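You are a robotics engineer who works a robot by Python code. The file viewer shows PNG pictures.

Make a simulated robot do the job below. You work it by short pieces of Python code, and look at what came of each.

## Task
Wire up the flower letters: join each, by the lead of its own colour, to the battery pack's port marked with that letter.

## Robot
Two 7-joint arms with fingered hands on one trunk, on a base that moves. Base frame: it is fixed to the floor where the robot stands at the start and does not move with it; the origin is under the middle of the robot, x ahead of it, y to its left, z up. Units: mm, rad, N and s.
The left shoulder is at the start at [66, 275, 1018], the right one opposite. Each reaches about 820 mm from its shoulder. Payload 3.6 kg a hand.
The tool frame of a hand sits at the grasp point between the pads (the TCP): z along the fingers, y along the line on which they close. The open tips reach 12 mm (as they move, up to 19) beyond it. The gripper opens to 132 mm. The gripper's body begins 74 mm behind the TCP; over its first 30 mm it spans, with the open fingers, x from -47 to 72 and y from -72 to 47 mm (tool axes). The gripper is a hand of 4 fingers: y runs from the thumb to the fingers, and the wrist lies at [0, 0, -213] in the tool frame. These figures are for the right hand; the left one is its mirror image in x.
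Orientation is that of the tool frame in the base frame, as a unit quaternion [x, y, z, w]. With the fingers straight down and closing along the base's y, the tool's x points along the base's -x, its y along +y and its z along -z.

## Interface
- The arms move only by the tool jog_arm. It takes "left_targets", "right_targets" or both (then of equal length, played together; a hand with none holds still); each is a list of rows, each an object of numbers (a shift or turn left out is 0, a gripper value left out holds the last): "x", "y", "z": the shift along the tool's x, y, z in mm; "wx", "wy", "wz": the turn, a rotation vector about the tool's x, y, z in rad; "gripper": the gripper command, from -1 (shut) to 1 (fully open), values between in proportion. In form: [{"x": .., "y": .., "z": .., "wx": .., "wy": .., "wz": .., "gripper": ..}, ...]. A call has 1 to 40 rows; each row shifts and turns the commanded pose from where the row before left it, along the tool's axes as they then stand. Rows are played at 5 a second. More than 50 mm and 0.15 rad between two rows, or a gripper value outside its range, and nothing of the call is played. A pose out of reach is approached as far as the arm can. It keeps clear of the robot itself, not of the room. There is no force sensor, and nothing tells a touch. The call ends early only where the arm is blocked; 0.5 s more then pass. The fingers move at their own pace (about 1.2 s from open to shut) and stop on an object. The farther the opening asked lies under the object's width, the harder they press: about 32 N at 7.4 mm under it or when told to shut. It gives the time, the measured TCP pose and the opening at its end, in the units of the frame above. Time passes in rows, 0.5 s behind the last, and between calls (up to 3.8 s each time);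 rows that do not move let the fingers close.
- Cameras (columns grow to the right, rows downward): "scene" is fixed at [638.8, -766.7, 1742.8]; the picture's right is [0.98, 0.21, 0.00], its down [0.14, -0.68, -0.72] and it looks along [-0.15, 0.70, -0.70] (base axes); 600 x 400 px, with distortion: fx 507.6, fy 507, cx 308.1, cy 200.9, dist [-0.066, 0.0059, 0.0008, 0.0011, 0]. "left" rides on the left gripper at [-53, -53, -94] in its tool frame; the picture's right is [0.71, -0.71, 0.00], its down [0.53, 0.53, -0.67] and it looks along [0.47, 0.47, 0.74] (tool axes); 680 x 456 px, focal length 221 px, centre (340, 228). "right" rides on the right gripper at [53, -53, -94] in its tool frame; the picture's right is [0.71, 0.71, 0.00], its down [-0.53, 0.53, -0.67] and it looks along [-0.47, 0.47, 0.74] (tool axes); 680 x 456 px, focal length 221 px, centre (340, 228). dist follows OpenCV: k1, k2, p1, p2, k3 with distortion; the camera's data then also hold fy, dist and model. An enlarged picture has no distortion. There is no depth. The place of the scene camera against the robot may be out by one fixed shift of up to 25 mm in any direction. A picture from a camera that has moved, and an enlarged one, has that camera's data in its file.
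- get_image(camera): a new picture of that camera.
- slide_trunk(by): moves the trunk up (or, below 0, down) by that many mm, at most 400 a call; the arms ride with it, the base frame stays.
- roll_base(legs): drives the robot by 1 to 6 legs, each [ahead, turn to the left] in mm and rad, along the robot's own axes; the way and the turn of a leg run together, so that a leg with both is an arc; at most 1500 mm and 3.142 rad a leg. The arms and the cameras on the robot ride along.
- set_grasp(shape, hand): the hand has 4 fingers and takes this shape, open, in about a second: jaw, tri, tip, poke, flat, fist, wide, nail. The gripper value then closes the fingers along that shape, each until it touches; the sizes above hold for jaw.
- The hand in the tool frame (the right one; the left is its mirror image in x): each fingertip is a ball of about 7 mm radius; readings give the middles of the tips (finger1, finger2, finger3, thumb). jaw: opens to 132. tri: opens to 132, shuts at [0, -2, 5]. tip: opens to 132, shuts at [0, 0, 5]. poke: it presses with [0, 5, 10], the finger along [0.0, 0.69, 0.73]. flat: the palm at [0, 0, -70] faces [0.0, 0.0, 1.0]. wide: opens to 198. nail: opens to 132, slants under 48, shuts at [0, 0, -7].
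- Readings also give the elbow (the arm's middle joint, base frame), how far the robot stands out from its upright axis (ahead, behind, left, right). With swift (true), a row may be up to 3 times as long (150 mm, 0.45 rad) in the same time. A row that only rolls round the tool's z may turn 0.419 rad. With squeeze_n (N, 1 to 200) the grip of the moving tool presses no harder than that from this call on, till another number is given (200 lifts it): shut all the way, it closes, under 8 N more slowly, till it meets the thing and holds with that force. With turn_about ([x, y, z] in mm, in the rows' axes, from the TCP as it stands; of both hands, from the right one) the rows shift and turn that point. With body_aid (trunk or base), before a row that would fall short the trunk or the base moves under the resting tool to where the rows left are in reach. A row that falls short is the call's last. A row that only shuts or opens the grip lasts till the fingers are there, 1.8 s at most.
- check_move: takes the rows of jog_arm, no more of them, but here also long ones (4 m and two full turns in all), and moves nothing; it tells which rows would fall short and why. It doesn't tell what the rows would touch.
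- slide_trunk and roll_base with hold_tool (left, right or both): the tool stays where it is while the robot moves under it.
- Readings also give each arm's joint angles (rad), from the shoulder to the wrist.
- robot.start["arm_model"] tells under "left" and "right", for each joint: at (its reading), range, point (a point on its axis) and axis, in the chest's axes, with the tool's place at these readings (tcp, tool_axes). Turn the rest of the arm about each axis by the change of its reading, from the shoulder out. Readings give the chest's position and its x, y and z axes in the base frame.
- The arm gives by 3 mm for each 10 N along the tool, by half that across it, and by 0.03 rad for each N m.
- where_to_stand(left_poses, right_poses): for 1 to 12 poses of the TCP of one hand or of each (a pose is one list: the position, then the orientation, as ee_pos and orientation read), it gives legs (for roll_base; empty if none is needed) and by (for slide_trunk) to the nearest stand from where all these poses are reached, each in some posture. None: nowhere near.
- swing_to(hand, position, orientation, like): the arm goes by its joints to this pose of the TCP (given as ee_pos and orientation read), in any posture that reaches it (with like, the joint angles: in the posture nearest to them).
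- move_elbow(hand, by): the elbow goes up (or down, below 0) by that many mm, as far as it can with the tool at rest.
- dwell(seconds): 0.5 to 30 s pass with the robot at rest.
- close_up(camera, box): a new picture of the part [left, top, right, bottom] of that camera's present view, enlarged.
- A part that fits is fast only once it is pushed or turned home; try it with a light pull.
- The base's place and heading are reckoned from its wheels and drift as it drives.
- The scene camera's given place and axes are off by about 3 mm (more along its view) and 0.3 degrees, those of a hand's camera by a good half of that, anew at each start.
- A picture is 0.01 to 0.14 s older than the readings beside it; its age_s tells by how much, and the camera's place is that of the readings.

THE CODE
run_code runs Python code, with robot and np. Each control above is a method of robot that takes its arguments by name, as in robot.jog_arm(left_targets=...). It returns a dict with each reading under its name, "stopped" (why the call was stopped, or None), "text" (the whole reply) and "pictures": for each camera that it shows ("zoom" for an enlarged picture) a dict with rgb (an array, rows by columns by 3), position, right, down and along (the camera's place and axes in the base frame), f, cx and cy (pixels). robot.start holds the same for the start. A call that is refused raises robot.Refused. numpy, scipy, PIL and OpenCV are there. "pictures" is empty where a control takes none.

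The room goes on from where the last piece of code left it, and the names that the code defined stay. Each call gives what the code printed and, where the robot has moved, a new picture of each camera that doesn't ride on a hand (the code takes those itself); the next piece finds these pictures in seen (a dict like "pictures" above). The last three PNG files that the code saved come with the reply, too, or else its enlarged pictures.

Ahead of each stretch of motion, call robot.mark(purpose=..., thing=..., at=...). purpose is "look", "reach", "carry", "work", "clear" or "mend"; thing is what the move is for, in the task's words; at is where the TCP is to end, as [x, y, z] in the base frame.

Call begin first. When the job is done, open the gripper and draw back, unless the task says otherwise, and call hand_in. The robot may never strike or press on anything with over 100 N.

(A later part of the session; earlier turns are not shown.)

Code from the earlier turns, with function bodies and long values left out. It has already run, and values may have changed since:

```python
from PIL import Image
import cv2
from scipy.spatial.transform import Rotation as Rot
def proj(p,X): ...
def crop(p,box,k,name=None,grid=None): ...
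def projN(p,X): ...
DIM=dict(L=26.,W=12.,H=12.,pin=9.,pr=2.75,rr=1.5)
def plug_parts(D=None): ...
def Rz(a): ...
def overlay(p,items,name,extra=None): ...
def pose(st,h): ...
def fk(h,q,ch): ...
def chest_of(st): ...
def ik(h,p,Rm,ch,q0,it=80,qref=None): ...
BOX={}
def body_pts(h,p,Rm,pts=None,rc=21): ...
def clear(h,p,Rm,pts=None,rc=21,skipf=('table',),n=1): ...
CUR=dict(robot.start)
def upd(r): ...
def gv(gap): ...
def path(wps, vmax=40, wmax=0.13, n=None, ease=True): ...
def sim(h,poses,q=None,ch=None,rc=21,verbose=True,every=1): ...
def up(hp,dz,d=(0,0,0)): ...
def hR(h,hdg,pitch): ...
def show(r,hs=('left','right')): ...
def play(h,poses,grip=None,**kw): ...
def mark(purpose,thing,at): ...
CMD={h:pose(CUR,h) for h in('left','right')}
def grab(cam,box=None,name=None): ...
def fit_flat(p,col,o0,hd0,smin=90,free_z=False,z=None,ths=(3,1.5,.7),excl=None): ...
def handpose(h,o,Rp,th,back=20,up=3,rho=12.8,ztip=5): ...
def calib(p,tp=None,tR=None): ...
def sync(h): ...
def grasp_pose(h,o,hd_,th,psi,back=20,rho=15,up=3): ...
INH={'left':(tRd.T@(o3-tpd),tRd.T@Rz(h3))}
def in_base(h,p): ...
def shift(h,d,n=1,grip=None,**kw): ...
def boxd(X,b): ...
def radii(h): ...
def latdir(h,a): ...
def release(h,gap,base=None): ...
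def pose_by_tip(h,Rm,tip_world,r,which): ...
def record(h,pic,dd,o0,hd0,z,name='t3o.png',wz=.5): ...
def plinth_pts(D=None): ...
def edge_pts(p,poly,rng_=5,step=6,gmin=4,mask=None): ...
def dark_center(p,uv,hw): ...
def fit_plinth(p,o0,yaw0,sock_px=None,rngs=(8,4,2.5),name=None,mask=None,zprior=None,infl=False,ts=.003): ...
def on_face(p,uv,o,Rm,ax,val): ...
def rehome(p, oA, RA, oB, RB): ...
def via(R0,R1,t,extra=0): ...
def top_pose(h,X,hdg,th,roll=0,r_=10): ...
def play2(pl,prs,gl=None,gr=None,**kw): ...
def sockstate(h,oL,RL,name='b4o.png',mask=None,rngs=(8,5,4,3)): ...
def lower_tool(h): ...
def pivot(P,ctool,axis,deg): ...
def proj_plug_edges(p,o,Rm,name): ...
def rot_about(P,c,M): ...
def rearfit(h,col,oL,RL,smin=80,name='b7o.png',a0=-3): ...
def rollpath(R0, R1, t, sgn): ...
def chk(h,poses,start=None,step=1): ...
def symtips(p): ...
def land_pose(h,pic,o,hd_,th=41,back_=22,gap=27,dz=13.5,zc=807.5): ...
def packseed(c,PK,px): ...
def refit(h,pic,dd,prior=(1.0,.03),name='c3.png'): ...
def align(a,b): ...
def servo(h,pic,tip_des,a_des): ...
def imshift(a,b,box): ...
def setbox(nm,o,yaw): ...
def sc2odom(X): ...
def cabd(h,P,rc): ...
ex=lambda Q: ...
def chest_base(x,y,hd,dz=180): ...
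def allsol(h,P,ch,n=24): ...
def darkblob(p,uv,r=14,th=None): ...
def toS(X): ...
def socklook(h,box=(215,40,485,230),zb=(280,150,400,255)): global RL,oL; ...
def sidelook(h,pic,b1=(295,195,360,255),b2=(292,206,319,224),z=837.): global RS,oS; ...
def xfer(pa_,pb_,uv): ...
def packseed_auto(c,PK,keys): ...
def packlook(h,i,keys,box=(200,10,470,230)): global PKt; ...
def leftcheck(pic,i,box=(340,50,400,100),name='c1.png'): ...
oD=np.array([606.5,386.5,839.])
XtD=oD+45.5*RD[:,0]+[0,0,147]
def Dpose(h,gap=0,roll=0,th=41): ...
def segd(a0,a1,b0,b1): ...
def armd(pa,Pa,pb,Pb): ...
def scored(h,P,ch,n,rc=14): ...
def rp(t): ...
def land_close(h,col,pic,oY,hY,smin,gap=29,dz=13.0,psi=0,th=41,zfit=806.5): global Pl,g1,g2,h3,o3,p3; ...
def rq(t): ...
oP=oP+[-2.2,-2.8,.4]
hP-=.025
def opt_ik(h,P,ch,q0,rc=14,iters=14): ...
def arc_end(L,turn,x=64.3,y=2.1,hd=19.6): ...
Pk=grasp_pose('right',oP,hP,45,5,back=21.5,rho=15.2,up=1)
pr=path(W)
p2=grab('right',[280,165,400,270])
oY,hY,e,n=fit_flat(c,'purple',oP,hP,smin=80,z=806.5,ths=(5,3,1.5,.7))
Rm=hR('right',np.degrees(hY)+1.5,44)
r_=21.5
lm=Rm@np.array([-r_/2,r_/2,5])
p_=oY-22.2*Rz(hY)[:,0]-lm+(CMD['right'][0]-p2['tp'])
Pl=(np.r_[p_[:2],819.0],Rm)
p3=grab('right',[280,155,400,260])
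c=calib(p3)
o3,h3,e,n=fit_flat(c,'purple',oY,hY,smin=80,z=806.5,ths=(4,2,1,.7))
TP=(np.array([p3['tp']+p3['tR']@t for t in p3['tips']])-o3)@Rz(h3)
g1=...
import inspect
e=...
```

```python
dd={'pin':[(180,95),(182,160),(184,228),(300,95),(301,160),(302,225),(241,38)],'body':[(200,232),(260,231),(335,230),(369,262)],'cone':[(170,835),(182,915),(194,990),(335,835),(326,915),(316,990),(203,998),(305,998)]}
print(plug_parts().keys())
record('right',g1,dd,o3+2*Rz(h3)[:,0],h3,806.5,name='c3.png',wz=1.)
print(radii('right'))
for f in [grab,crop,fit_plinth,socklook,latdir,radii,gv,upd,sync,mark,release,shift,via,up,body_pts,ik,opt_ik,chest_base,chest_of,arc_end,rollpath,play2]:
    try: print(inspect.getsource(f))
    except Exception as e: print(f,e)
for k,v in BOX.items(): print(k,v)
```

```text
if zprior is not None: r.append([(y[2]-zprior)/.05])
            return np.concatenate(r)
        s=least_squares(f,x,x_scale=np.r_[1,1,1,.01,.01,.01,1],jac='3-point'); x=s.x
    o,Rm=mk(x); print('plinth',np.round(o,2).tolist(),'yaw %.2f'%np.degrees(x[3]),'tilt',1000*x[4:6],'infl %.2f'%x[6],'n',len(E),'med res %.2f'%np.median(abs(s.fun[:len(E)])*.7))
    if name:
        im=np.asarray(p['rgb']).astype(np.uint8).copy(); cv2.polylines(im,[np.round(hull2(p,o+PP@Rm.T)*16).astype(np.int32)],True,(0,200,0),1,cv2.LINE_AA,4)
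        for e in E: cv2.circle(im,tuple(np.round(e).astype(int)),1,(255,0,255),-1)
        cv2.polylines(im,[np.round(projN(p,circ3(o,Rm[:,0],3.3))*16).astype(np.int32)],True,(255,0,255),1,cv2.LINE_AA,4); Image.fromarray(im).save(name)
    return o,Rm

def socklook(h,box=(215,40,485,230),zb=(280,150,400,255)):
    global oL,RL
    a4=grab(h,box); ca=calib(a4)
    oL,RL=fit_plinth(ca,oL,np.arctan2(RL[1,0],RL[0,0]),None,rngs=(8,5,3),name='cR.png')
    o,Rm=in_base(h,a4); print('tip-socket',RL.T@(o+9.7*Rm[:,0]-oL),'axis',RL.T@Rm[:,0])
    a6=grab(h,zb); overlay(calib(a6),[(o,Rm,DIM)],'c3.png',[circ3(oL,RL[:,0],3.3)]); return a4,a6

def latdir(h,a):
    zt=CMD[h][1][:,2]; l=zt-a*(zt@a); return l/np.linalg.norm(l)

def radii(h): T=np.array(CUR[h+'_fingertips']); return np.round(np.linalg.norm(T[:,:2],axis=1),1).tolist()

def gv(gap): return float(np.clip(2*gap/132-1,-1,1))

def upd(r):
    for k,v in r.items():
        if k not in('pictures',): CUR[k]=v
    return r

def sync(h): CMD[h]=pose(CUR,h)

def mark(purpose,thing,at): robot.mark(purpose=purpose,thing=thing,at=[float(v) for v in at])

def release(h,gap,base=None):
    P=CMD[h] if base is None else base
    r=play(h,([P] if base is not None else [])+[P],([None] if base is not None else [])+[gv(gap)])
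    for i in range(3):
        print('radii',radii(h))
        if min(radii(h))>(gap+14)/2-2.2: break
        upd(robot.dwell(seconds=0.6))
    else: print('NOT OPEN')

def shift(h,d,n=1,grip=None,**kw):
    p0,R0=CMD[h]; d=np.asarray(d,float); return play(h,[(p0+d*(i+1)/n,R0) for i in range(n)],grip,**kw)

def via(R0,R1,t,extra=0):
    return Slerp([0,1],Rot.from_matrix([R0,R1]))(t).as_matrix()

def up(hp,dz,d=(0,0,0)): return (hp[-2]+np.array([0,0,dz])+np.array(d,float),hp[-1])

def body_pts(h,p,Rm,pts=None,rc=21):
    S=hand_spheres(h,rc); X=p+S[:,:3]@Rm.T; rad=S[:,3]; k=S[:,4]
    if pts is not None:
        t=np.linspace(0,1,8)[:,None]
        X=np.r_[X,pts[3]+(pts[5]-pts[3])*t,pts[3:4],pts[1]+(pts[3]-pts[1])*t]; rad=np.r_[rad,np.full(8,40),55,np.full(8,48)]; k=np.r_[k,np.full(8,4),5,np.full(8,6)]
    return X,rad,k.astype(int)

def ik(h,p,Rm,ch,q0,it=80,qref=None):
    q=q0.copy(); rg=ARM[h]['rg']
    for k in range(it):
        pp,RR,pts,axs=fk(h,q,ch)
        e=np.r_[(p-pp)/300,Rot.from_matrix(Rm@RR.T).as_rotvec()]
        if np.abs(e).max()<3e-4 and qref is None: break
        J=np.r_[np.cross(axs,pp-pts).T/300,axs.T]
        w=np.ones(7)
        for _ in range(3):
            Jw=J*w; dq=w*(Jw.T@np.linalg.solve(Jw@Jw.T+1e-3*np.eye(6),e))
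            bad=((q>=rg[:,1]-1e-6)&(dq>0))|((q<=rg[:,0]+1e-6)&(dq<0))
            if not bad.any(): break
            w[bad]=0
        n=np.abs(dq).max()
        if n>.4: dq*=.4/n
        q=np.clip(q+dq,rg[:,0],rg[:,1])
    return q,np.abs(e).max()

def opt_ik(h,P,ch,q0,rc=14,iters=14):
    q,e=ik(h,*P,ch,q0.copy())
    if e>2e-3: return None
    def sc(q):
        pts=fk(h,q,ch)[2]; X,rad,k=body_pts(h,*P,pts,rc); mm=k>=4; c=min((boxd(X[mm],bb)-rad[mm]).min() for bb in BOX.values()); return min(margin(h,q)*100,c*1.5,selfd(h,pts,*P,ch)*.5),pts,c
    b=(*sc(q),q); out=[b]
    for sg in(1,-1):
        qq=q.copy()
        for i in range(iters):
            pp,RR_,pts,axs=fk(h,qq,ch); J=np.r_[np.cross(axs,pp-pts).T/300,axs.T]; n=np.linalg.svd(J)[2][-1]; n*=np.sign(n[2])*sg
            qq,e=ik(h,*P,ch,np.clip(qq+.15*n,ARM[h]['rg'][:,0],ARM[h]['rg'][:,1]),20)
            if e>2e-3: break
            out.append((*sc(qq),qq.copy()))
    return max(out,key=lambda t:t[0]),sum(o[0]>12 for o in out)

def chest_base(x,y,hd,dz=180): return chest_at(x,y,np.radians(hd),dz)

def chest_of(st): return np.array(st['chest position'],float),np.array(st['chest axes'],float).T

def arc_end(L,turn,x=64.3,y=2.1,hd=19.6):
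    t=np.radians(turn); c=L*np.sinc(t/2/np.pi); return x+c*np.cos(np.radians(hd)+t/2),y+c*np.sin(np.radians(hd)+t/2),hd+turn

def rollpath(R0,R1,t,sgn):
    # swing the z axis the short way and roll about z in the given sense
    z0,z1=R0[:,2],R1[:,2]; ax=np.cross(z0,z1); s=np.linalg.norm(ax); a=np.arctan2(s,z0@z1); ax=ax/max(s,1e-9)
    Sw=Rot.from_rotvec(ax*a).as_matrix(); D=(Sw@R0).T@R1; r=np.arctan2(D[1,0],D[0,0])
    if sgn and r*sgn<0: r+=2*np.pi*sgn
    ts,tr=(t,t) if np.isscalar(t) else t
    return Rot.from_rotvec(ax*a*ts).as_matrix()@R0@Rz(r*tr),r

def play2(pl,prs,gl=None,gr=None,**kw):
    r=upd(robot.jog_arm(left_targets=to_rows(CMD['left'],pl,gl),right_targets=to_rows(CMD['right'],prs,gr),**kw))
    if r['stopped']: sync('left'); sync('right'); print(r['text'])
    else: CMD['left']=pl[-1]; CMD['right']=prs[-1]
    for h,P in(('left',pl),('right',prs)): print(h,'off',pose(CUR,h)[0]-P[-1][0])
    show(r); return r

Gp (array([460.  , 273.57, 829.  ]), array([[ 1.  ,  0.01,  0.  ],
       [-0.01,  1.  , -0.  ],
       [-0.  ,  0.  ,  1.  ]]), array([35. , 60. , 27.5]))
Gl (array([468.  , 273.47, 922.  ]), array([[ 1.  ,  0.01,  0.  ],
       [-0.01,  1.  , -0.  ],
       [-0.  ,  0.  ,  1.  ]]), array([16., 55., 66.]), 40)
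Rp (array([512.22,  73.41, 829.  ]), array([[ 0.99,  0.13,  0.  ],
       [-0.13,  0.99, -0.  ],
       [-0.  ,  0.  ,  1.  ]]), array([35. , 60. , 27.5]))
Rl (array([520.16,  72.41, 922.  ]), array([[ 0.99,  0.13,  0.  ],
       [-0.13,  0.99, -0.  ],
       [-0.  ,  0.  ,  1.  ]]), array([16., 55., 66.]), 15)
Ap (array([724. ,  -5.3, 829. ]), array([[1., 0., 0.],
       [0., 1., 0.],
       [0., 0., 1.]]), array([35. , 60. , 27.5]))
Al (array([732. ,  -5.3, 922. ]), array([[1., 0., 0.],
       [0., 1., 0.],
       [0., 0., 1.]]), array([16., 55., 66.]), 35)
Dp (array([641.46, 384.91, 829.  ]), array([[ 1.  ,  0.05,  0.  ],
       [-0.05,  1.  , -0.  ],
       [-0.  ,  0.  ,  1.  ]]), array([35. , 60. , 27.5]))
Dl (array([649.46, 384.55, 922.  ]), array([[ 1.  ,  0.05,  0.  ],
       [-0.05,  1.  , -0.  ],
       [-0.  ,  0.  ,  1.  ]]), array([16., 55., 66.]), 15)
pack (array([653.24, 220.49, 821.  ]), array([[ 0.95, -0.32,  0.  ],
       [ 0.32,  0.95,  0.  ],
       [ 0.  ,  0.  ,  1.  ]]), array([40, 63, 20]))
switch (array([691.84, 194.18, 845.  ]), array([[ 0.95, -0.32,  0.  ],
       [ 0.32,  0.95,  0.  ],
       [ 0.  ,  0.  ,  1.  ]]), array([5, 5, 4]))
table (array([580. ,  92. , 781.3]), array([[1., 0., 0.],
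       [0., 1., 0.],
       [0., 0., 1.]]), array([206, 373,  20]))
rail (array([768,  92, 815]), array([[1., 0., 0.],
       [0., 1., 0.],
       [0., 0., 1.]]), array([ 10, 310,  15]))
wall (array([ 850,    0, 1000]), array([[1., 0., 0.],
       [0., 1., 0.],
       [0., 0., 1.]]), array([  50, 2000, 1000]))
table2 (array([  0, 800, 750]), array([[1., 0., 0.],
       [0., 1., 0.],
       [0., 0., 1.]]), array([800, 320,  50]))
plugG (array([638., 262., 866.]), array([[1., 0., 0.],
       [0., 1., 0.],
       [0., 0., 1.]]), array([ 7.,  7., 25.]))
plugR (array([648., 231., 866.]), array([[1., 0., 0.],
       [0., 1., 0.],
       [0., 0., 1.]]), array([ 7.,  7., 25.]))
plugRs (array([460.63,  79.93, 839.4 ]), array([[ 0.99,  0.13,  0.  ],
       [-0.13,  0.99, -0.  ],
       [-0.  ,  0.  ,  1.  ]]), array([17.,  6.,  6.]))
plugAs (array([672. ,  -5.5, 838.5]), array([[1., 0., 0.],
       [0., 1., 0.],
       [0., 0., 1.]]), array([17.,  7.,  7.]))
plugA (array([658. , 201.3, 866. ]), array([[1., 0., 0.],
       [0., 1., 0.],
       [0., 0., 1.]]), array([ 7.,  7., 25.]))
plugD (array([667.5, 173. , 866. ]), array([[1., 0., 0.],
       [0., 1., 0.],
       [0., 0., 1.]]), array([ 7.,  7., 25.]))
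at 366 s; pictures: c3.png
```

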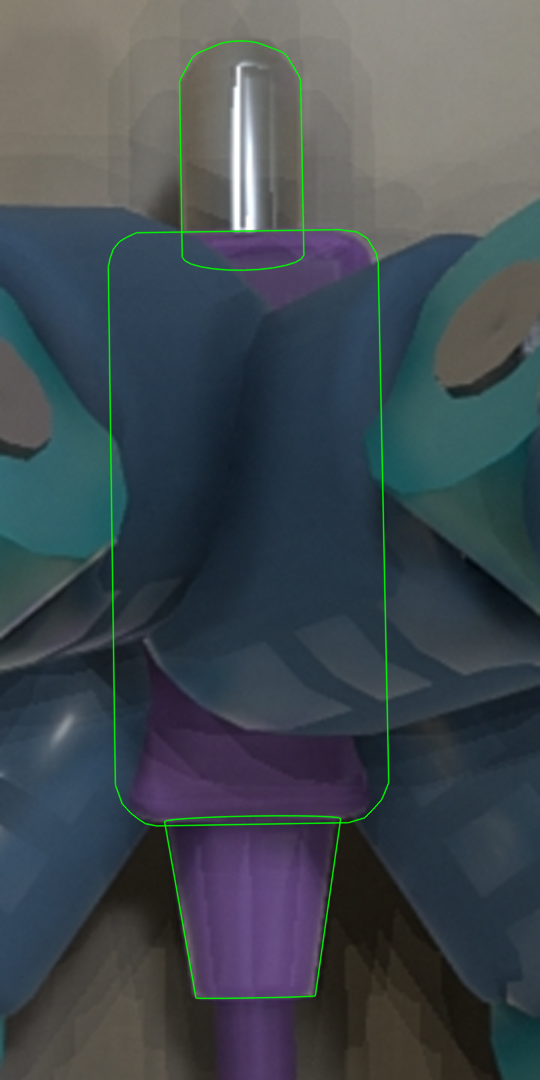

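```python
print(INH['right'][0], radii('right'))
o_,R_=in_base('right',g1); print(o_,Rot.from_matrix(R_).as_euler('ZYX',degrees=True),'tips in plug frame',(np.array([g1['tp']+g1['tR']@t for t in g1['tips']])-o_)@R_)
print(CMD['right'][0], pose(CUR,'right')[0], CUR['right_joint angles'])
s=robot.close_up(camera='scene',box=[130,60,430,260]); Image.fromarray(np.asarray(s['pictures']['zoom']['rgb']).astype(np.uint8)).save('s1.png')
l=robot.get_image(camera='left'); Image.fromarray(np.asarray(l['pictures']['left']['rgb']).astype(np.uint8)).resize((1360,912)).save('l1.png')
l=robot.get_image(camera='right'); Image.fromarray(np.asarray(l['pictures']['right']['rgb']).astype(np.uint8)).resize((1360,912)).save('r1.png')
```

```text
[ 1.58 -2.3  19.83] [2.8, 12.5, 13.0, 7.0]
[ 659.62 -121.09  809.57] [-66.75   0.     0.  ] tips in plug frame [[-15.59  -1.55  14.61]
 [-19.56  -8.92   2.63]
 [-18.75   9.81   2.72]
 [-11.39   4.59  14.34]]
[ 653.32 -105.8   819.  ] [ 653.1 -106.3  821.4] [1.559, 0.389, -2.192, 1.162, 1.531, -1.419, -1.278]
at 369 s; pictures: s1.png, l1.png, r1.png
```

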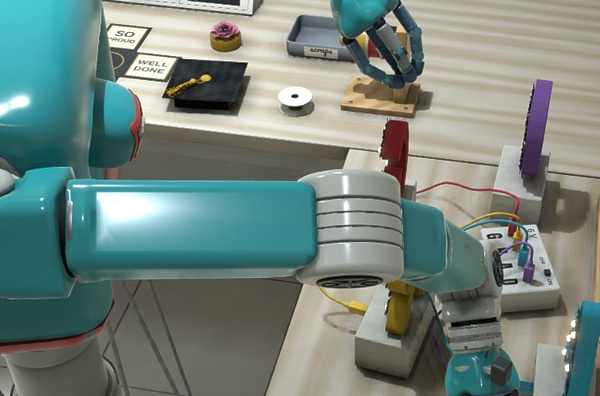

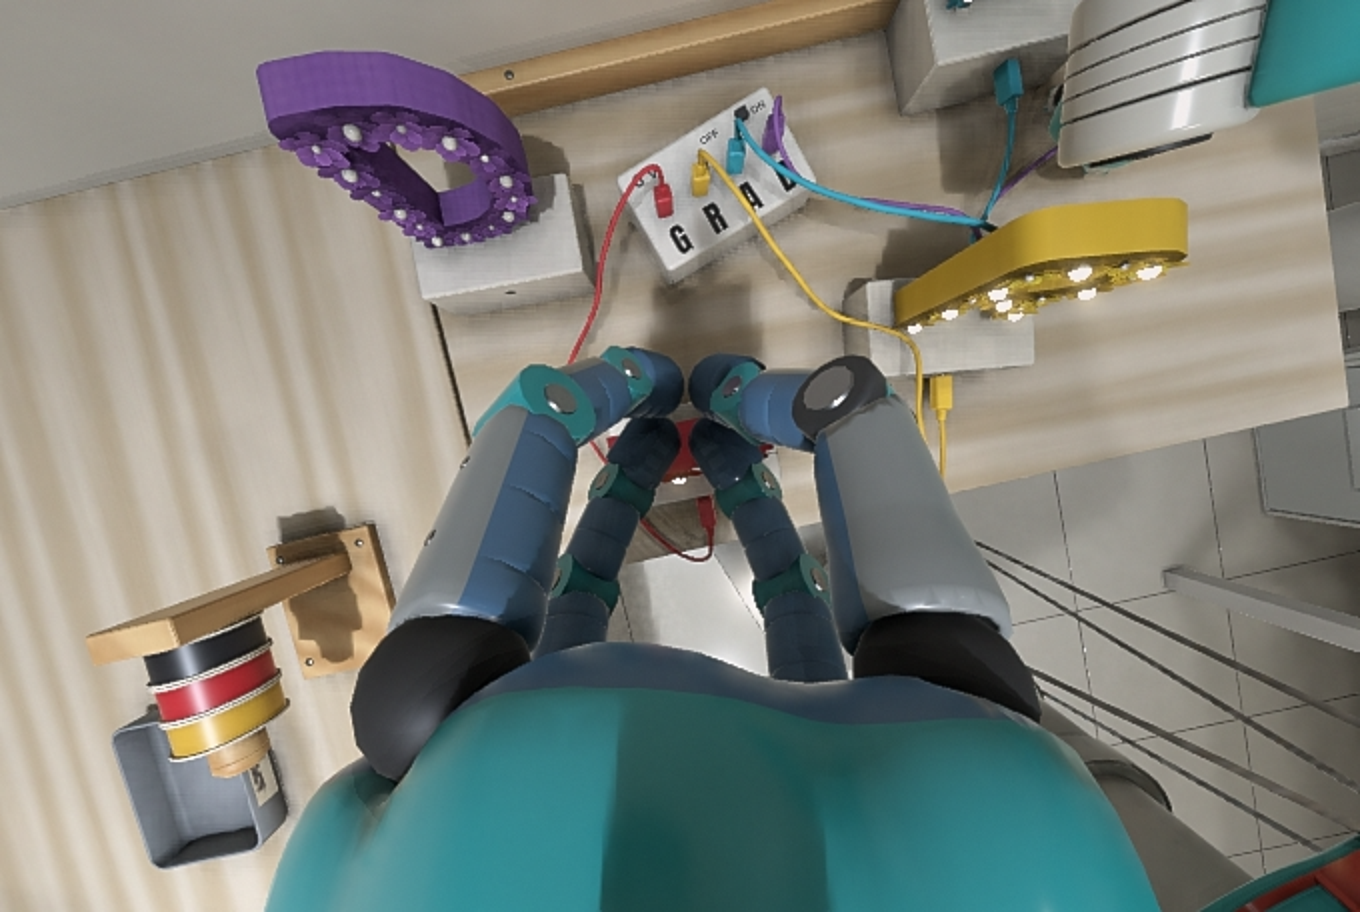

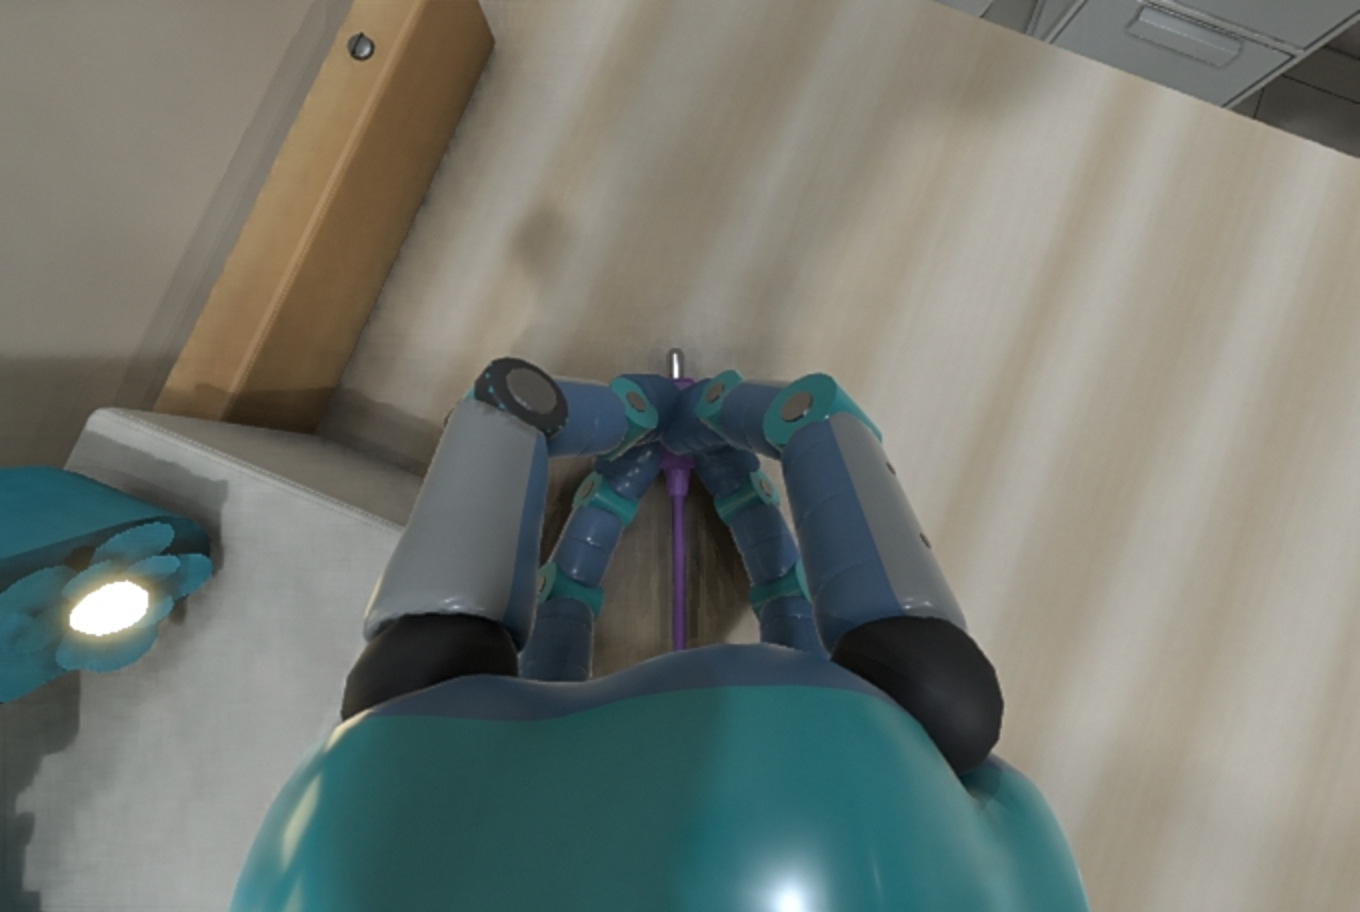

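```python
z1=grab('left',[350,20,560,160],'l1.png')
z2=grab('scene',[300,130,440,280],'s1.png')
h='right'
p0,R0=CMD[h]
W=[(p0,R0),(p0+[0,-2,60],R0),(np.array([648,-108,960.]),hR(h,-58,50)),(np.array([625,-85,1015.]),hR(h,-42,58)),(np.array([600,-50,1025.]),hR(h,-28,65))]
PP_=path(W,vmax=35)
q,w=sim(h,PP_,rc=12); print(w)
chk(h,PP_);
```

```text
0 [ 653.32 -106.41  832.2 ] err 0.000 mar 0.38 self 206 elb [ 498. -150. 1180.] (15.2, 'Rl', 'wrist') [1.58, 0.4, -2.19, 1.18, 1.54, -1.43, -1.28]
1 [ 653.32 -107.44  858.6 ] err 0.000 mar 0.39 self 208 elb [ 500. -156. 1203.] (16.0, 'Ap', 'finger') [1.64, 0.44, -2.18, 1.25, 1.55, -1.45, -1.28]
2 [ 653.16 -107.86  891.62] err 0.000 mar 0.40 self 209 elb [ 501. -165. 1230.] (30.9, 'Ap', 'finger') [1.71, 0.49, -2.17, 1.33, 1.57, -1.48, -1.28]
3 [ 651.52 -107.96  924.6 ] err 0.000 mar 0.42 self 210 elb [ 500. -182. 1263.] (41.9, 'Al', 'finger') [1.79, 0.58, -2.15, 1.45, 1.56, -1.46, -1.31]
4 [ 648.33 -108.    957.47] err 0.000 mar 0.44 self 210 elb [ 496. -206. 1295.] (54.6, 'Al', 'finger') [1.87, 0.67, -2.13, 1.59, 1.55, -1.43, -1.37]
5 [ 641.27 -102.91  986.64] err 0.000 mar 0.46 self 211 elb [ 488. -228. 1321.] (65.7, 'Al', 'finger') [1.94, 0.76, -2.1, 1.7, 1.54, -1.39, -1.45]
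6 [ 631.43  -92.34 1007.45] err 0.000 mar 0.50 self 212 elb [ 481. -243. 1338.] (76.9, 'Al', 'finger') [1.99, 0.82, -2.07, 1.78, 1.55, -1.37, -1.53]
7 [ 621.09  -80.27 1017.7 ] err 0.000 mar 0.53 self 214 elb [ 477. -253. 1346.] (84.1, 'Al', 'finger') [2.02, 0.86, -2.04, 1.83, 1.55, -1.33, -1.61]
8 [ 610.04  -65.1  1023.24] err 0.000 mar 0.56 self 215 elb [ 475. -259. 1350.] (81.0, 'Rl', 'finger') [2.03, 0.88, -2.0, 1.87, 1.56, -1.29, -1.7]
9 [ 603.01  -54.6  1024.84] err 0.000 mar 0.58 self 214 elb [ 474. -260. 1351.] (73.0, 'Rl', 'finger') [2.03, 0.88, -1.98, 1.88, 1.58, -1.27, -1.75]
10 [ 600.  -50. 1025.] err 0.000 mar 0.59 self 214 elb [ 474. -261. 1351.] (69.6, 'Rl', 'finger') [2.03, 0.88, -1.97, 1.89, 1.58, -1.26, -1.77]
(15.2, 'Rl', 'wrist')
every row is in reach
right fingertips at the last pose, as now bent (base frame): [[599.0, -53.0, 1029.0], [589.0, -56.0, 1019.0], [597.0, -39.0, 1019.0], [606.0, -49.0, 1028.0]]
at 371 s; pictures: scene, l1.png, s1.png
```

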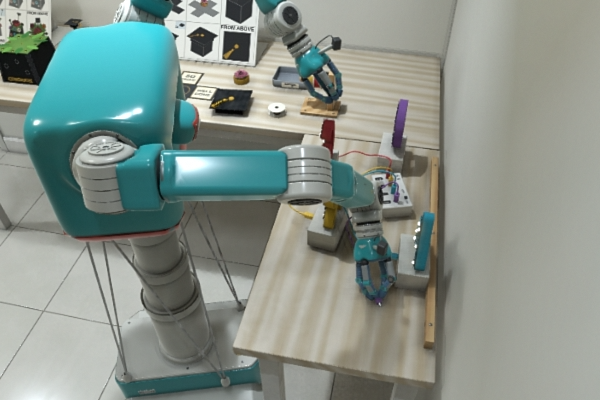

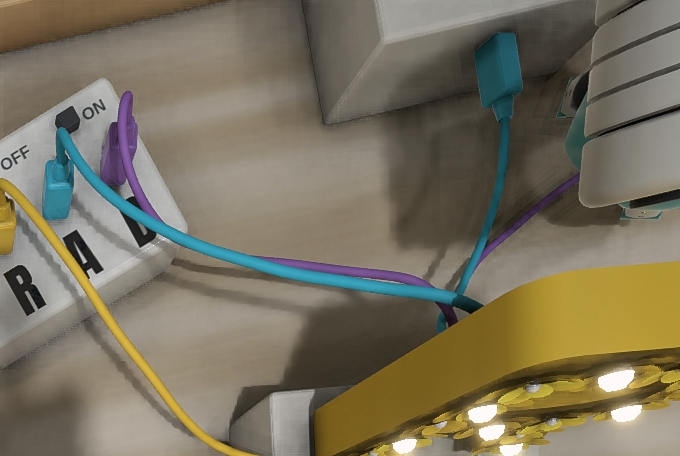

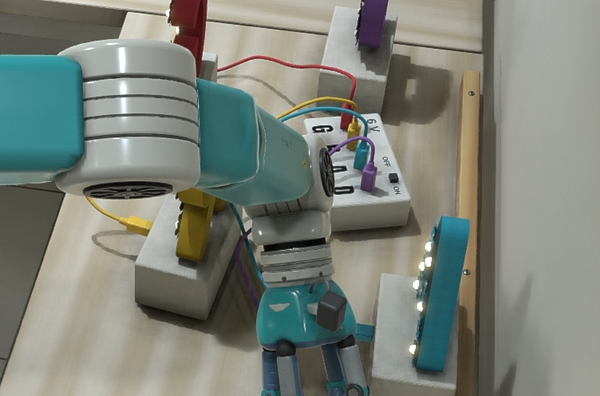

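```python
mark('carry','purple lead plug to the socket of letter D',[600,-50,1025])
r=play(h,PP_)
z1=grab('left',[330,0,640,200],'l1.png')
z2=grab('scene',[290,100,470,280],'s1.png')
z3=grab('right',None,'r1.png')
print(radii('right'))
```

```text
11 rows; off [-0.9 -2.4  3.7] rot mrad [-0.73  0.49  4.1 ]
stopped: None t 374.0
right [599.1, -52.4, 1028.7] [0.786, -0.579, 0.214, -0.032] gap 18.1 
  tips [[2.7, -0.7, -1.5], [-0.1, 12.5, 4.1], [-13.0, -1.1, 4.3], [0.2, -7.0, 1.6]] 
  q [2.033, 0.899, -1.974, 1.901, 1.583, -1.262, -1.777] elbow [473.6, -265.0, 1358.4]
chest [70.9, 4.5, 1179.4] [0.9412, 0.3373, -0.02] [64.3, 2.1, 0.342]
[2.8, 12.5, 13.0, 7.0]
at 375 s; pictures: scene, l1.png, s1.png, r1.png
```

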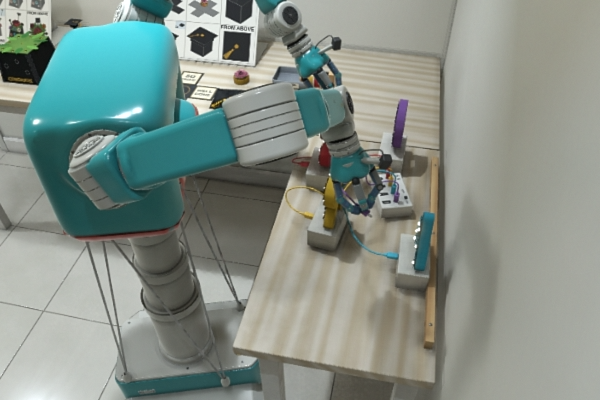

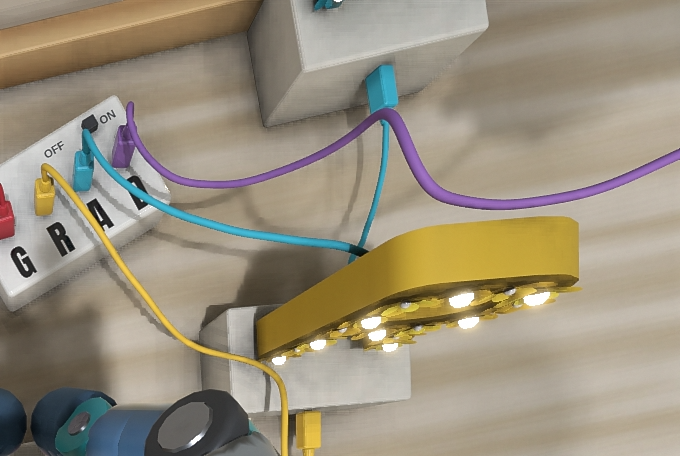

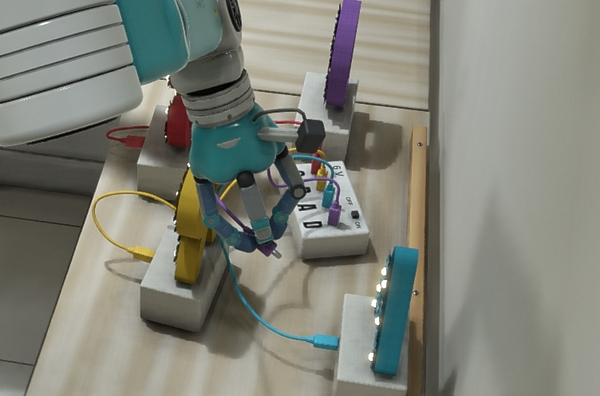

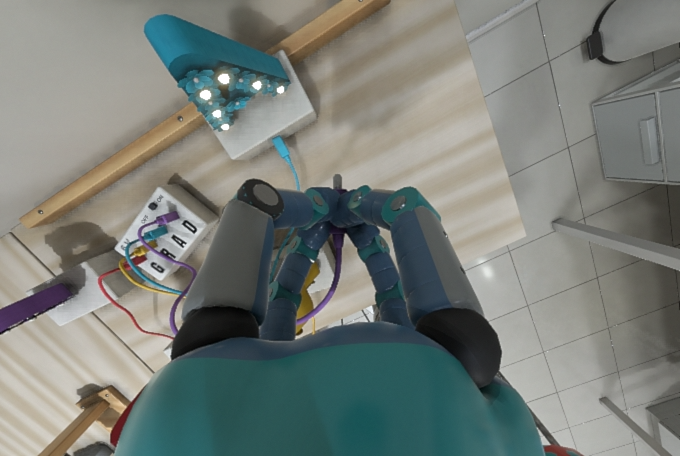

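```python
def legs_end(legs,b=(64.3,2.1,19.6)):
    for L,t in legs: b=arc_end(L,np.degrees(t),*b)
    return b
def ride(P,b0,b1):
    M=Rz(np.radians(b1[2]-b0[2])); return np.array([b1[0],b1[1],0])+M@(P[0]-np.array([b0[0],b0[1],0])),M@P[1]
b0=(64.3,2.1,19.6)
for legs in ([[105,.436]],[[55,.11],[52,.326]]):
    b1=legs_end(legs); print(legs,np.round(b1,1))
    ch=chest_base(*b1)
    PR=ride(CMD['right'],b0,b1); PL=ride(CMD['left'],b0,b1); print('R',PR[0],'L',PL[0])
    for roll in(0,-10):
        T=Dpose('right',35,roll,44); T0=Dpose('right',0,roll,44)
        W=[PR,(T[0]+[25,-70,150],via(PR[1],T[1],.3)),(T[0]+[8,-12,70],via(PR[1],T[1],.75)),T]
        P=path(W,vmax=35)+[T0]
        print('roll',roll); q,w=sim('right',P,np.array(CUR['right_joint angles']),ch,rc=12,every=2); print(w)
    TL=top_pose('left',XtD,-20,55,r_=11); print(TL[0])
    q,w=sim('left',path([PL,up(TL,50),TL]),np.array(CUR['left_joint angles']),ch,rc=12,every=3)
```

```text
[[105, 0.436]] [152.6  57.4  44.6]
R [ 660.14  236.45 1025.  ] L [ 412.   484.9 1065. ]
roll 0
0 [ 649.98  244.53 1024.75] err 0.000 mar 0.60 self 210 elb [ 629.    3. 1351.] (70.0, 'Dl', 'finger') [2.03, 0.85, -1.96, 1.88, 1.59, -1.27, -1.75]
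2 [ 606.35  282.51 1017.41] err 0.000 mar 0.63 self 190 elb [ 603.   54. 1347.] (48.8, 'Dl', 'finger') [2.04, 0.66, -1.93, 1.81, 1.6, -1.31, -1.64]
4 [574.39 331.87 993.08] err 0.000 mar 0.63 self 170 elb [ 564.  113. 1322.] (38.4, 'Dl', 'finger') [2.01, 0.42, -1.93, 1.63, 1.58, -1.35, -1.57]
6 [564.75 369.39 941.48] err 0.000 mar 0.57 self 166 elb [ 527.  158. 1272.] (19.8, 'Gl', 'finger') [1.92, 0.2, -1.99, 1.4, 1.51, -1.36, -1.53]
8 [556.64 386.71 879.66] err 0.000 mar 0.41 self 160 elb [ 493.  183. 1211.] (22.8, 'Gl', 'palm') [1.8, 0.0, -2.08, 1.18, 1.44, -1.37, -1.5]
10 [554.06 388.88 852.31] err 0.000 mar 0.33 self 155 elb [ 481.  187. 1184.] (20.4, 'Gp', 'finger') [1.73, -0.07, -2.12, 1.09, 1.41, -1.36, -1.5]
11 [589.02 387.29 852.31] err 0.000 mar 0.39 self 163 elb [ 498.  180. 1185.] (-0.3, 'Dp', 'finger') [1.72, -0.01, -2.15, 1.08, 1.39, -1.32, -1.54]
(-0.3, 'Dp', 'finger')
roll -10
0 [ 650.07  244.75 1024.76] err 0.000 mar 0.60 self 210 elb [ 629.    3. 1351.] (69.8, 'Dl', 'finger') [2.03, 0.85, -1.96, 1.87, 1.59, -1.27, -1.75]
2 [ 606.78  283.62 1017.46] err 0.000 mar 0.64 self 189 elb [ 602.   57. 1345.] (47.8, 'Dl', 'finger') [2.03, 0.65, -1.93, 1.78, 1.62, -1.32, -1.67]
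4 [574.7  333.6  993.44] err 0.000 mar 0.62 self 168 elb [ 559.  120. 1317.] (38.1, 'Dl', 'finger') [2.0, 0.4, -1.93, 1.56, 1.63, -1.39, -1.65]
6 [564.92 371.5  941.72] err 0.000 mar 0.55 self 164 elb [ 517.  166. 1261.] (24.9, 'Gl', 'finger') [1.9, 0.15, -1.99, 1.28, 1.59, -1.43, -1.69]
8 [556.76 389.   879.61] err 0.000 mar 0.33 self 153 elb [ 476.  189. 1192.] (31.6, 'Gl', 'finger') [1.76, -0.07, -2.08, 0.99, 1.54, -1.45, -1.74]
10 [554.16 391.19 852.1 ] err 0.000 mar 0.25 self 143 elb [ 459.  192. 1161.] (23.8, 'Gp', 'finger') [1.68, -0.15, -2.13, 0.86, 1.51, -1.45, -1.77]
11 [589.13 389.6  852.1 ] err 0.000 mar 0.30 self 152 elb [ 477.  186. 1161.] (-0.3, 'Dp', 'finger') [1.66, -0.1, -2.15, 0.85, 1.49, -1.41, -1.82]
(-0.3, 'Dp', 'finger')
[ 655.25  383.24 1001.56]
0 [ 426.48  478.85 1064.99] err 0.000 mar 0.02 self 161 elb [ 110.  438. 1452.] (156.5, 'Gl', 'finger') [2.5, 0.68, -2.55, 2.06, 0.79, -0.12, -2.01]
3 [ 527.81  436.5  1064.17] err 0.000 mar 0.00 self 137 elb [ 191.  385. 1426.] (116.9, 'Dl', 'finger') [2.46, 0.36, -2.57, 1.67, 0.72, 0.21, -1.91]
6 [ 636.21  391.19 1058.49] err 0.000 mar 0.00 self 126 elb [ 260.  363. 1344.] (53.3, 'Dl', 'finger') [2.26, 0.08, -2.57, 1.03, 0.48, 0.6, -1.71]
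9 [ 655.25  383.24 1001.56] err 0.000 mar 0.00 self 137 elb [ 280.  368. 1289.] (-3.6, 'Dl', 'finger') [2.09, -0.01, -2.56, 0.86, 0.43, 0.61, -1.72]
[[55, 0.11], [52, 0.326]] [157.3  53.2  44.6]
R [ 664.86  232.24 1025.  ] L [ 416.73  480.69 1065.  ]
roll 0
0 [ 654.44  240.43 1024.78] err 0.000 mar 0.60 self 210 elb [ 634.   -1. 1351.] (73.4, 'Dl', 'finger') [2.03, 0.85, -1.96, 1.88, 1.59, -1.27, -1.75]
2 [ 609.51  278.98 1017.99] err 0.000 mar 0.64 self 189 elb [ 608.   50. 1347.] (51.1, 'Dl', 'finger') [2.04, 0.66, -1.93, 1.81, 1.61, -1.31, -1.64]
4 [575.16 329.46 995.28] err 0.000 mar 0.64 self 169 elb [ 567.  110. 1323.] (38.3, 'Dl', 'finger') [2.01, 0.42, -1.93, 1.62, 1.59, -1.35, -1.57]
6 [564.99 368.54 943.26] err 0.000 mar 0.58 self 165 elb [ 528.  156. 1272.] (20.1, 'Gl', 'finger') [1.93, 0.19, -1.99, 1.39, 1.52, -1.37, -1.54]
8 [556.7  386.62 880.24] err 0.000 mar 0.39 self 158 elb [ 493.  180. 1210.] (22.8, 'Gl', 'palm') [1.8, -0.01, -2.08, 1.16, 1.45, -1.37, -1.51]
10 [554.06 388.88 852.31] err 0.000 mar 0.31 self 152 elb [ 480.  185. 1182.] (20.4, 'Gp', 'finger') [1.73, -0.09, -2.12, 1.06, 1.42, -1.37, -1.51]
11 [589.02 387.29 852.31] err 0.000 mar 0.37 self 160 elb [ 498.  178. 1183.] (-0.3, 'Dp', 'finger') [1.72, -0.03, -2.15, 1.06, 1.4, -1.32, -1.55]
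(-0.3, 'Dp', 'finger')
roll -10
0 [ 654.52  240.64 1024.78] err 0.000 mar 0.60 self 210 elb [ 634.   -1. 1351.] (73.2, 'Dl', 'finger') [2.03, 0.85, -1.96, 1.87, 1.59, -1.27, -1.75]
2 [ 609.93  280.07 1018.03] err 0.000 mar 0.64 self 188 elb [ 606.   53. 1346.] (50.1, 'Dl', 'finger') [2.04, 0.65, -1.93, 1.78, 1.63, -1.32, -1.66]
4 [575.48 331.16 995.61] err 0.000 mar 0.62 self 167 elb [ 562.  116. 1318.] (37.9, 'Dl', 'finger') [2.01, 0.39, -1.92, 1.56, 1.64, -1.39, -1.65]
6 [565.16 370.64 943.5 ] err 0.000 mar 0.54 self 163 elb [ 518.  164. 1261.] (25.0, 'Gl', 'finger') [1.91, 0.14, -1.99, 1.26, 1.6, -1.43, -1.7]
8 [556.82 388.91 880.19] err 0.000 mar 0.31 self 150 elb [ 475.  186. 1190.] (31.5, 'Gl', 'finger') [1.76, -0.09, -2.08, 0.96, 1.54, -1.46, -1.75]
10 [554.16 391.19 852.1 ] err 0.000 mar 0.22 self 140 elb [ 458.  188. 1157.] (23.8, 'Gp', 'finger') [1.67, -0.18, -2.13, 0.82, 1.52, -1.46, -1.79]
11 [589.13 389.6  852.1 ] err 0.000 mar 0.28 self 149 elb [ 475.  184. 1157.] (-0.3, 'Dp', 'finger') [1.66, -0.12, -2.15, 0.81, 1.5, -1.42, -1.83]
(-0.3, 'Dp', 'finger')
[ 655.25  383.24 1001.56]
0 [ 430.98  474.87 1064.99] err 0.000 mar 0.02 self 162 elb [ 114.  434. 1452.] (152.2, 'Gl', 'finger') [2.5, 0.68, -2.55, 2.06, 0.79, -0.12, -2.01]
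3 [ 530.72  434.11 1064.15] err 0.000 mar 0.00 self 138 elb [ 194.  383. 1426.] (114.6, 'Dl', 'finger') [2.46, 0.36, -2.57, 1.68, 0.72, 0.21, -1.92]
6 [ 637.42  390.52 1058.34] err 0.000 mar 0.00 self 127 elb [ 263.  361. 1346.] (53.2, 'Dl', 'finger') [2.26, 0.09, -2.57, 1.05, 0.49, 0.6, -1.73]
9 [ 655.25  383.24 1001.56] err 0.000 mar 0.00 self 137 elb [ 282.  367. 1293.] (-3.6, 'Dl', 'finger') [2.1, 0.01, -2.56, 0.89, 0.45, 0.59, -1.75]
at 375 s; pictures: none, as the robot has not moved
```

```python
mark('carry','purple lead plug to the socket of letter D',[665,232,1025])
r=upd(robot.roll_base(legs=[[55,.11],[52,.326]])); print(r['text'][:1500])
oldCMD=dict(CMD); sync('left'); sync('right')
z1=grab('left',None,'l1.png')
z2=grab('scene',[290,80,470,260],'s1.png')
z3=grab('right',None,'r1.png')
print(radii('right'))
```

```text
time: 377.4
left_ee_pos: [431.3, 464.9, 1063.8]
left_orientation: [-0.45, 0.832, -0.093, 0.31]
left_finger_gap: 8.5
left_shape: jaw
left_fingertips: [[-9.7, -0.1, 6.2], [0.1, 11.5, 5.4], [11.1, 0.2, 4.4], [-0.1, -10.6, 5.2]]
left_joint angles: [2.505, 0.73, -2.552, 2.115, 0.773, -0.169, -2.011]
left_elbow: [114.0, 430.0, 1455.4]
right_ee_pos: [676.8, 209.4, 1027.7]
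right_orientation: [0.889, -0.404, 0.203, -0.076]
right_finger_gap: 18.1
right_shape: jaw
right_fingertips: [[2.7, -0.7, -1.5], [-0.1, 12.5, 4.1], [-13.0, -1.1, 4.3], [0.2, -7.0, 1.6]]
right_joint angles: [2.032, 0.899, -1.974, 1.904, 1.58, -1.262, -1.773]
right_elbow: [646.5, -35.8, 1358.1]
trunk travel left (down, up): [-457.0, 219.0]
robot x, y, heading: [168.0, 44.7, 0.762]
stands out: [526.0, 256.0, 380.0, 461.0]
chest position: [168.8, 45.1, 1179.8]
chest axes: [[0.7226, 0.6909, -0.0197], [-0.6911, 0.7228, -0.0002], [0.0142, 0.0137, 0.9998]]
[2.8, 12.5, 13.0, 7.0]
at 378 s; pictures: scene, l1.png, s1.png, r1.png
```

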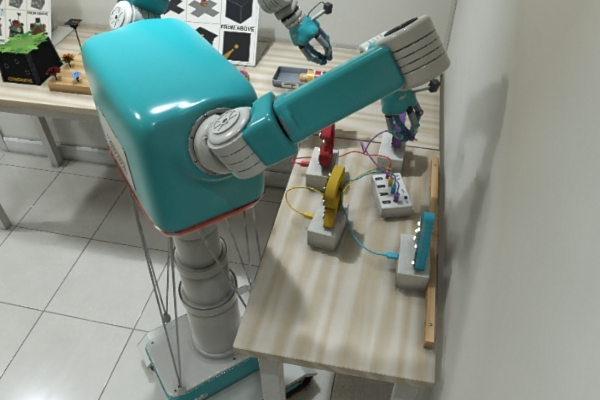

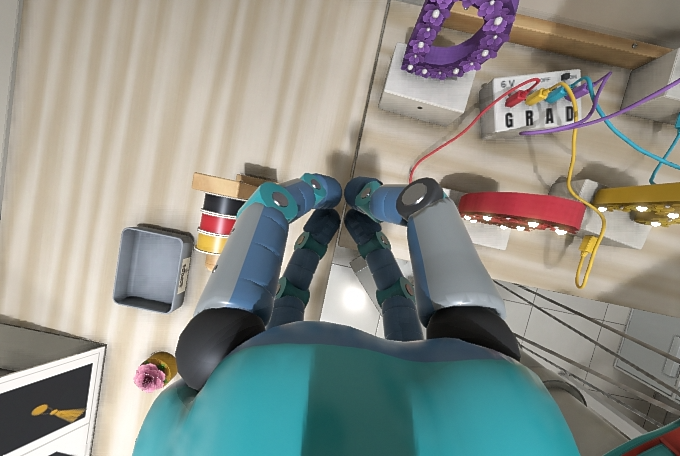

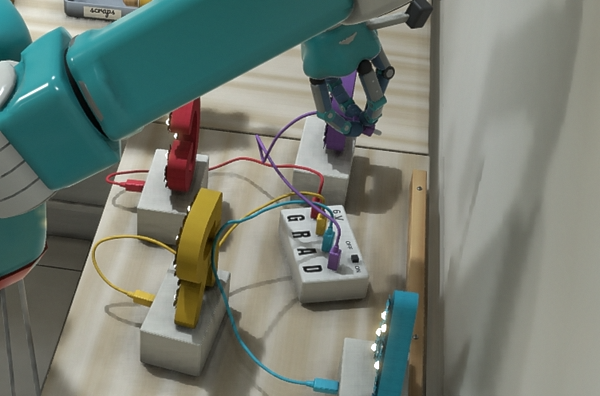

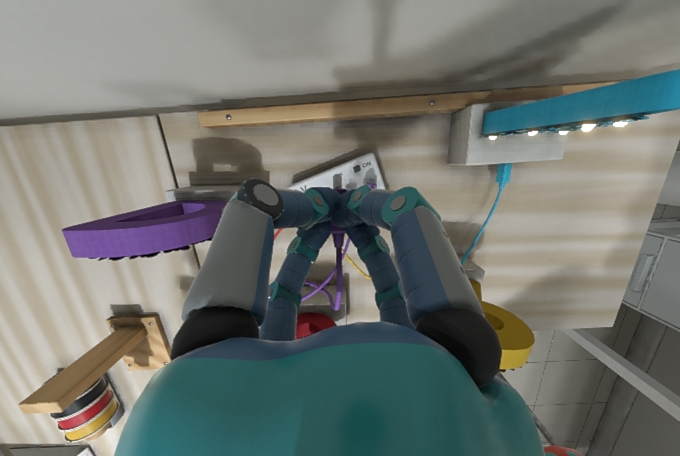

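```python
src=inspect.getsource(fit_plinth); print(src)
def boxpts(b):
    c,Rm,hf=b[:3]; S=np.array([[i,j,k] for i in(-1,1) for j in(-1,1) for k in(-1,1)])*hf; return c+S@Rm.T
def drawboxes(pic,names,name,sc=2):
    c=calib(pic); im=cv2.resize(np.asarray(pic['rgb']).astype(np.uint8),None,fx=sc,fy=sc,interpolation=cv2.INTER_CUBIC)
    for n in names:
        X=boxpts(BOX[n]); u=(projN(c,X)+.5)*sc-.5
        for i in range(8):
            for j in range(i):
                if bin(i^j).count('1')==1: cv2.line(im,tuple(np.round(u[i]*16).astype(int)),tuple(np.round(u[j]*16).astype(int)),(0,220,0),1,cv2.LINE_AA,4)
    Image.fromarray(im).save(name)
zl=grab('left',[365,0,620,240]); drawboxes(zl,['Dp','Dl','Gp','Gl','pack'],'l1.png')
zr=grab('right',[300,60,620,220]); drawboxes(zr,['Ap','pack'],'r1.png')
```

```text
at 381 s; pictures: l1.png, r1.png
```

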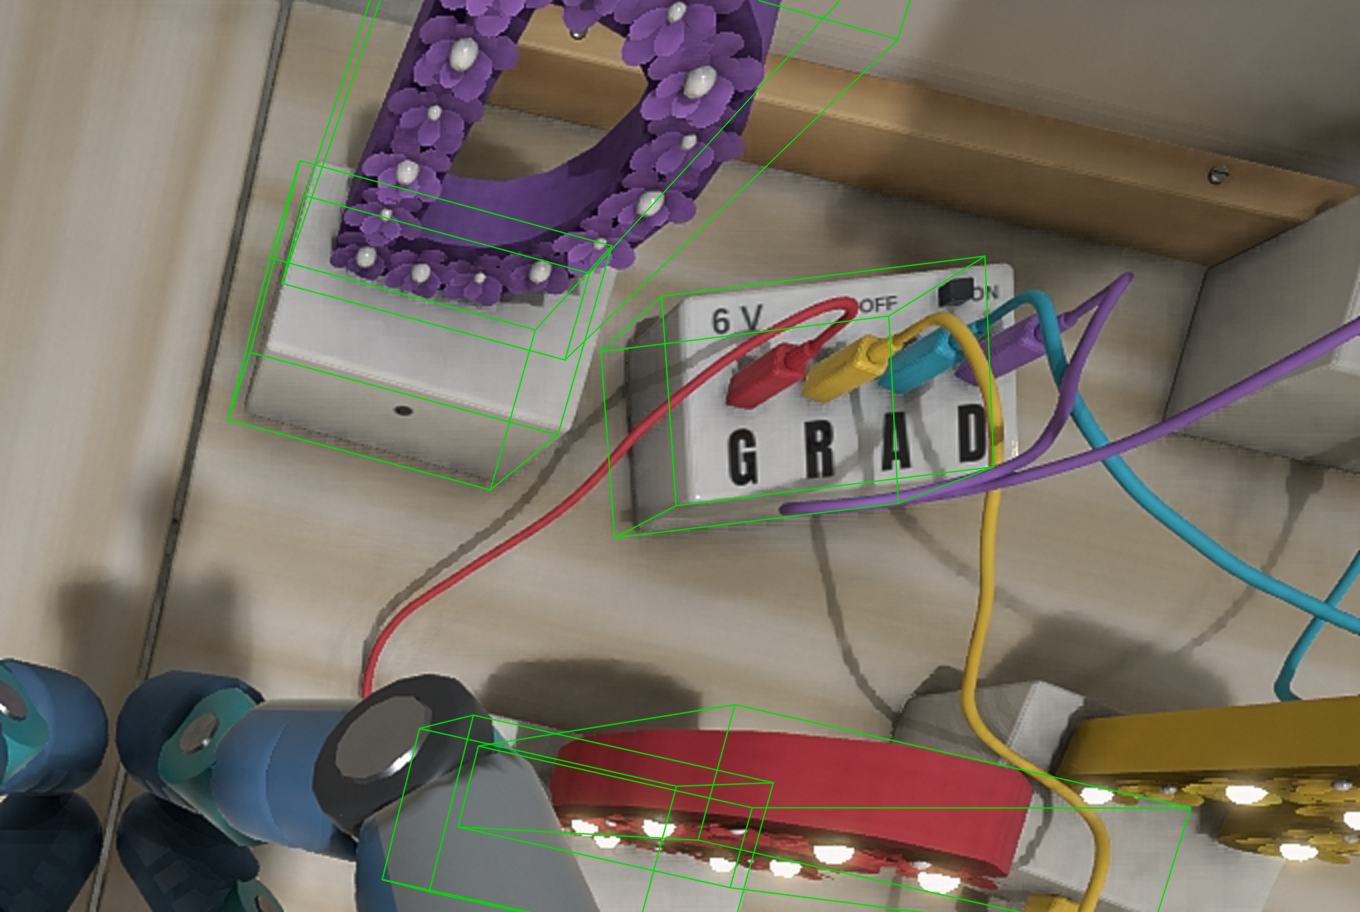

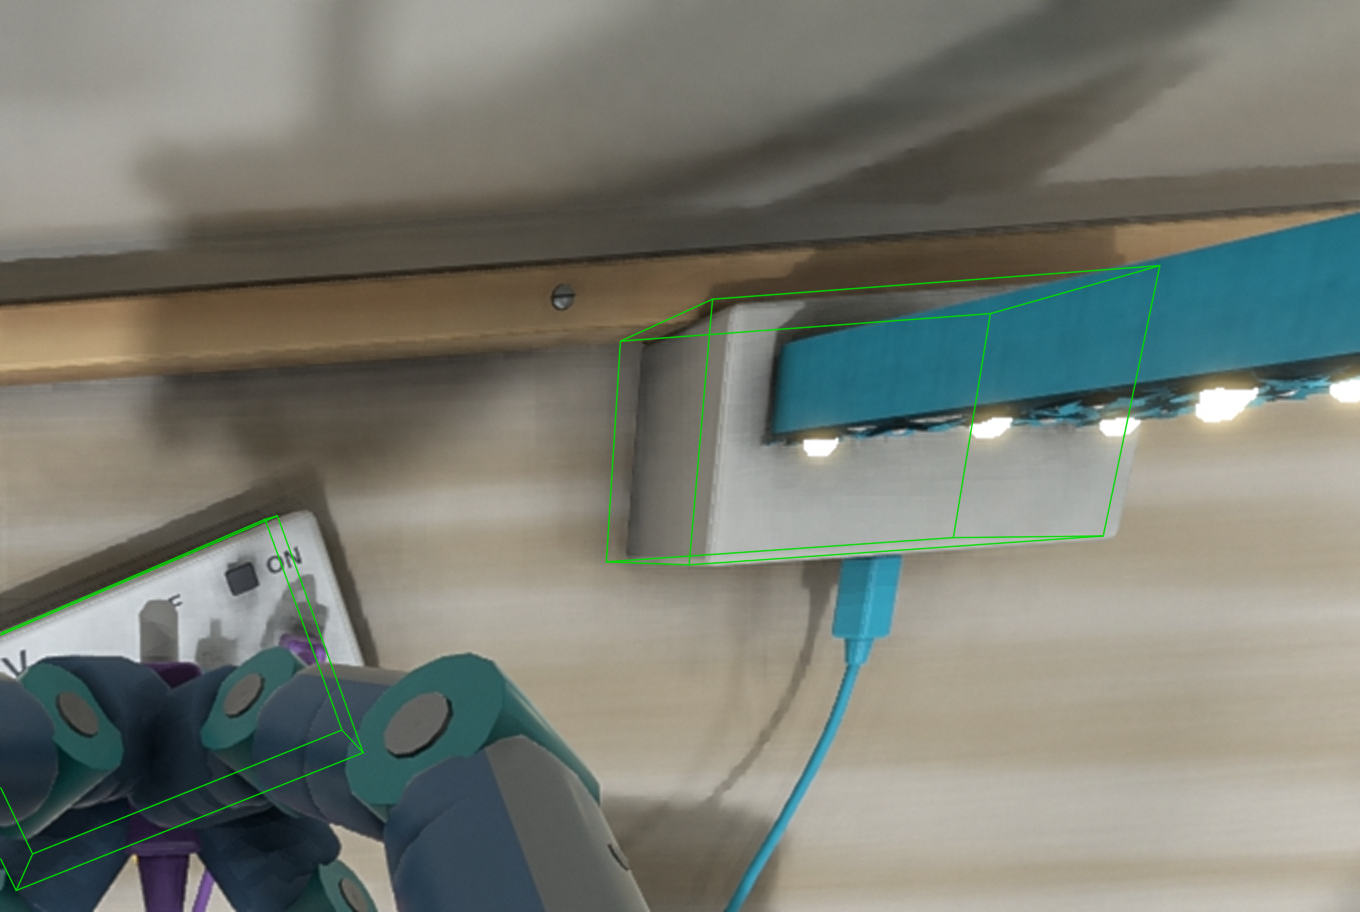

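```python
zl=grab('left',[370,30,490,130],'l2.png'); cl=calib(zl)
o0=oD+[0,-5,0]
oD2,RD2=fit_plinth(cl,o0,np.radians(-2.6),None,rngs=(12,6,3),name='cR.png',zprior=839.)
print(proj(cl,oD2))
```

```text
plinth [610.15, 381.09, 838.97] yaw -3.09 tilt [-0.31  0.7 ] infl -0.01 n 142 med res 0.27
[292.89 352.84]
at 383 s; pictures: l2.png, cR.png
```

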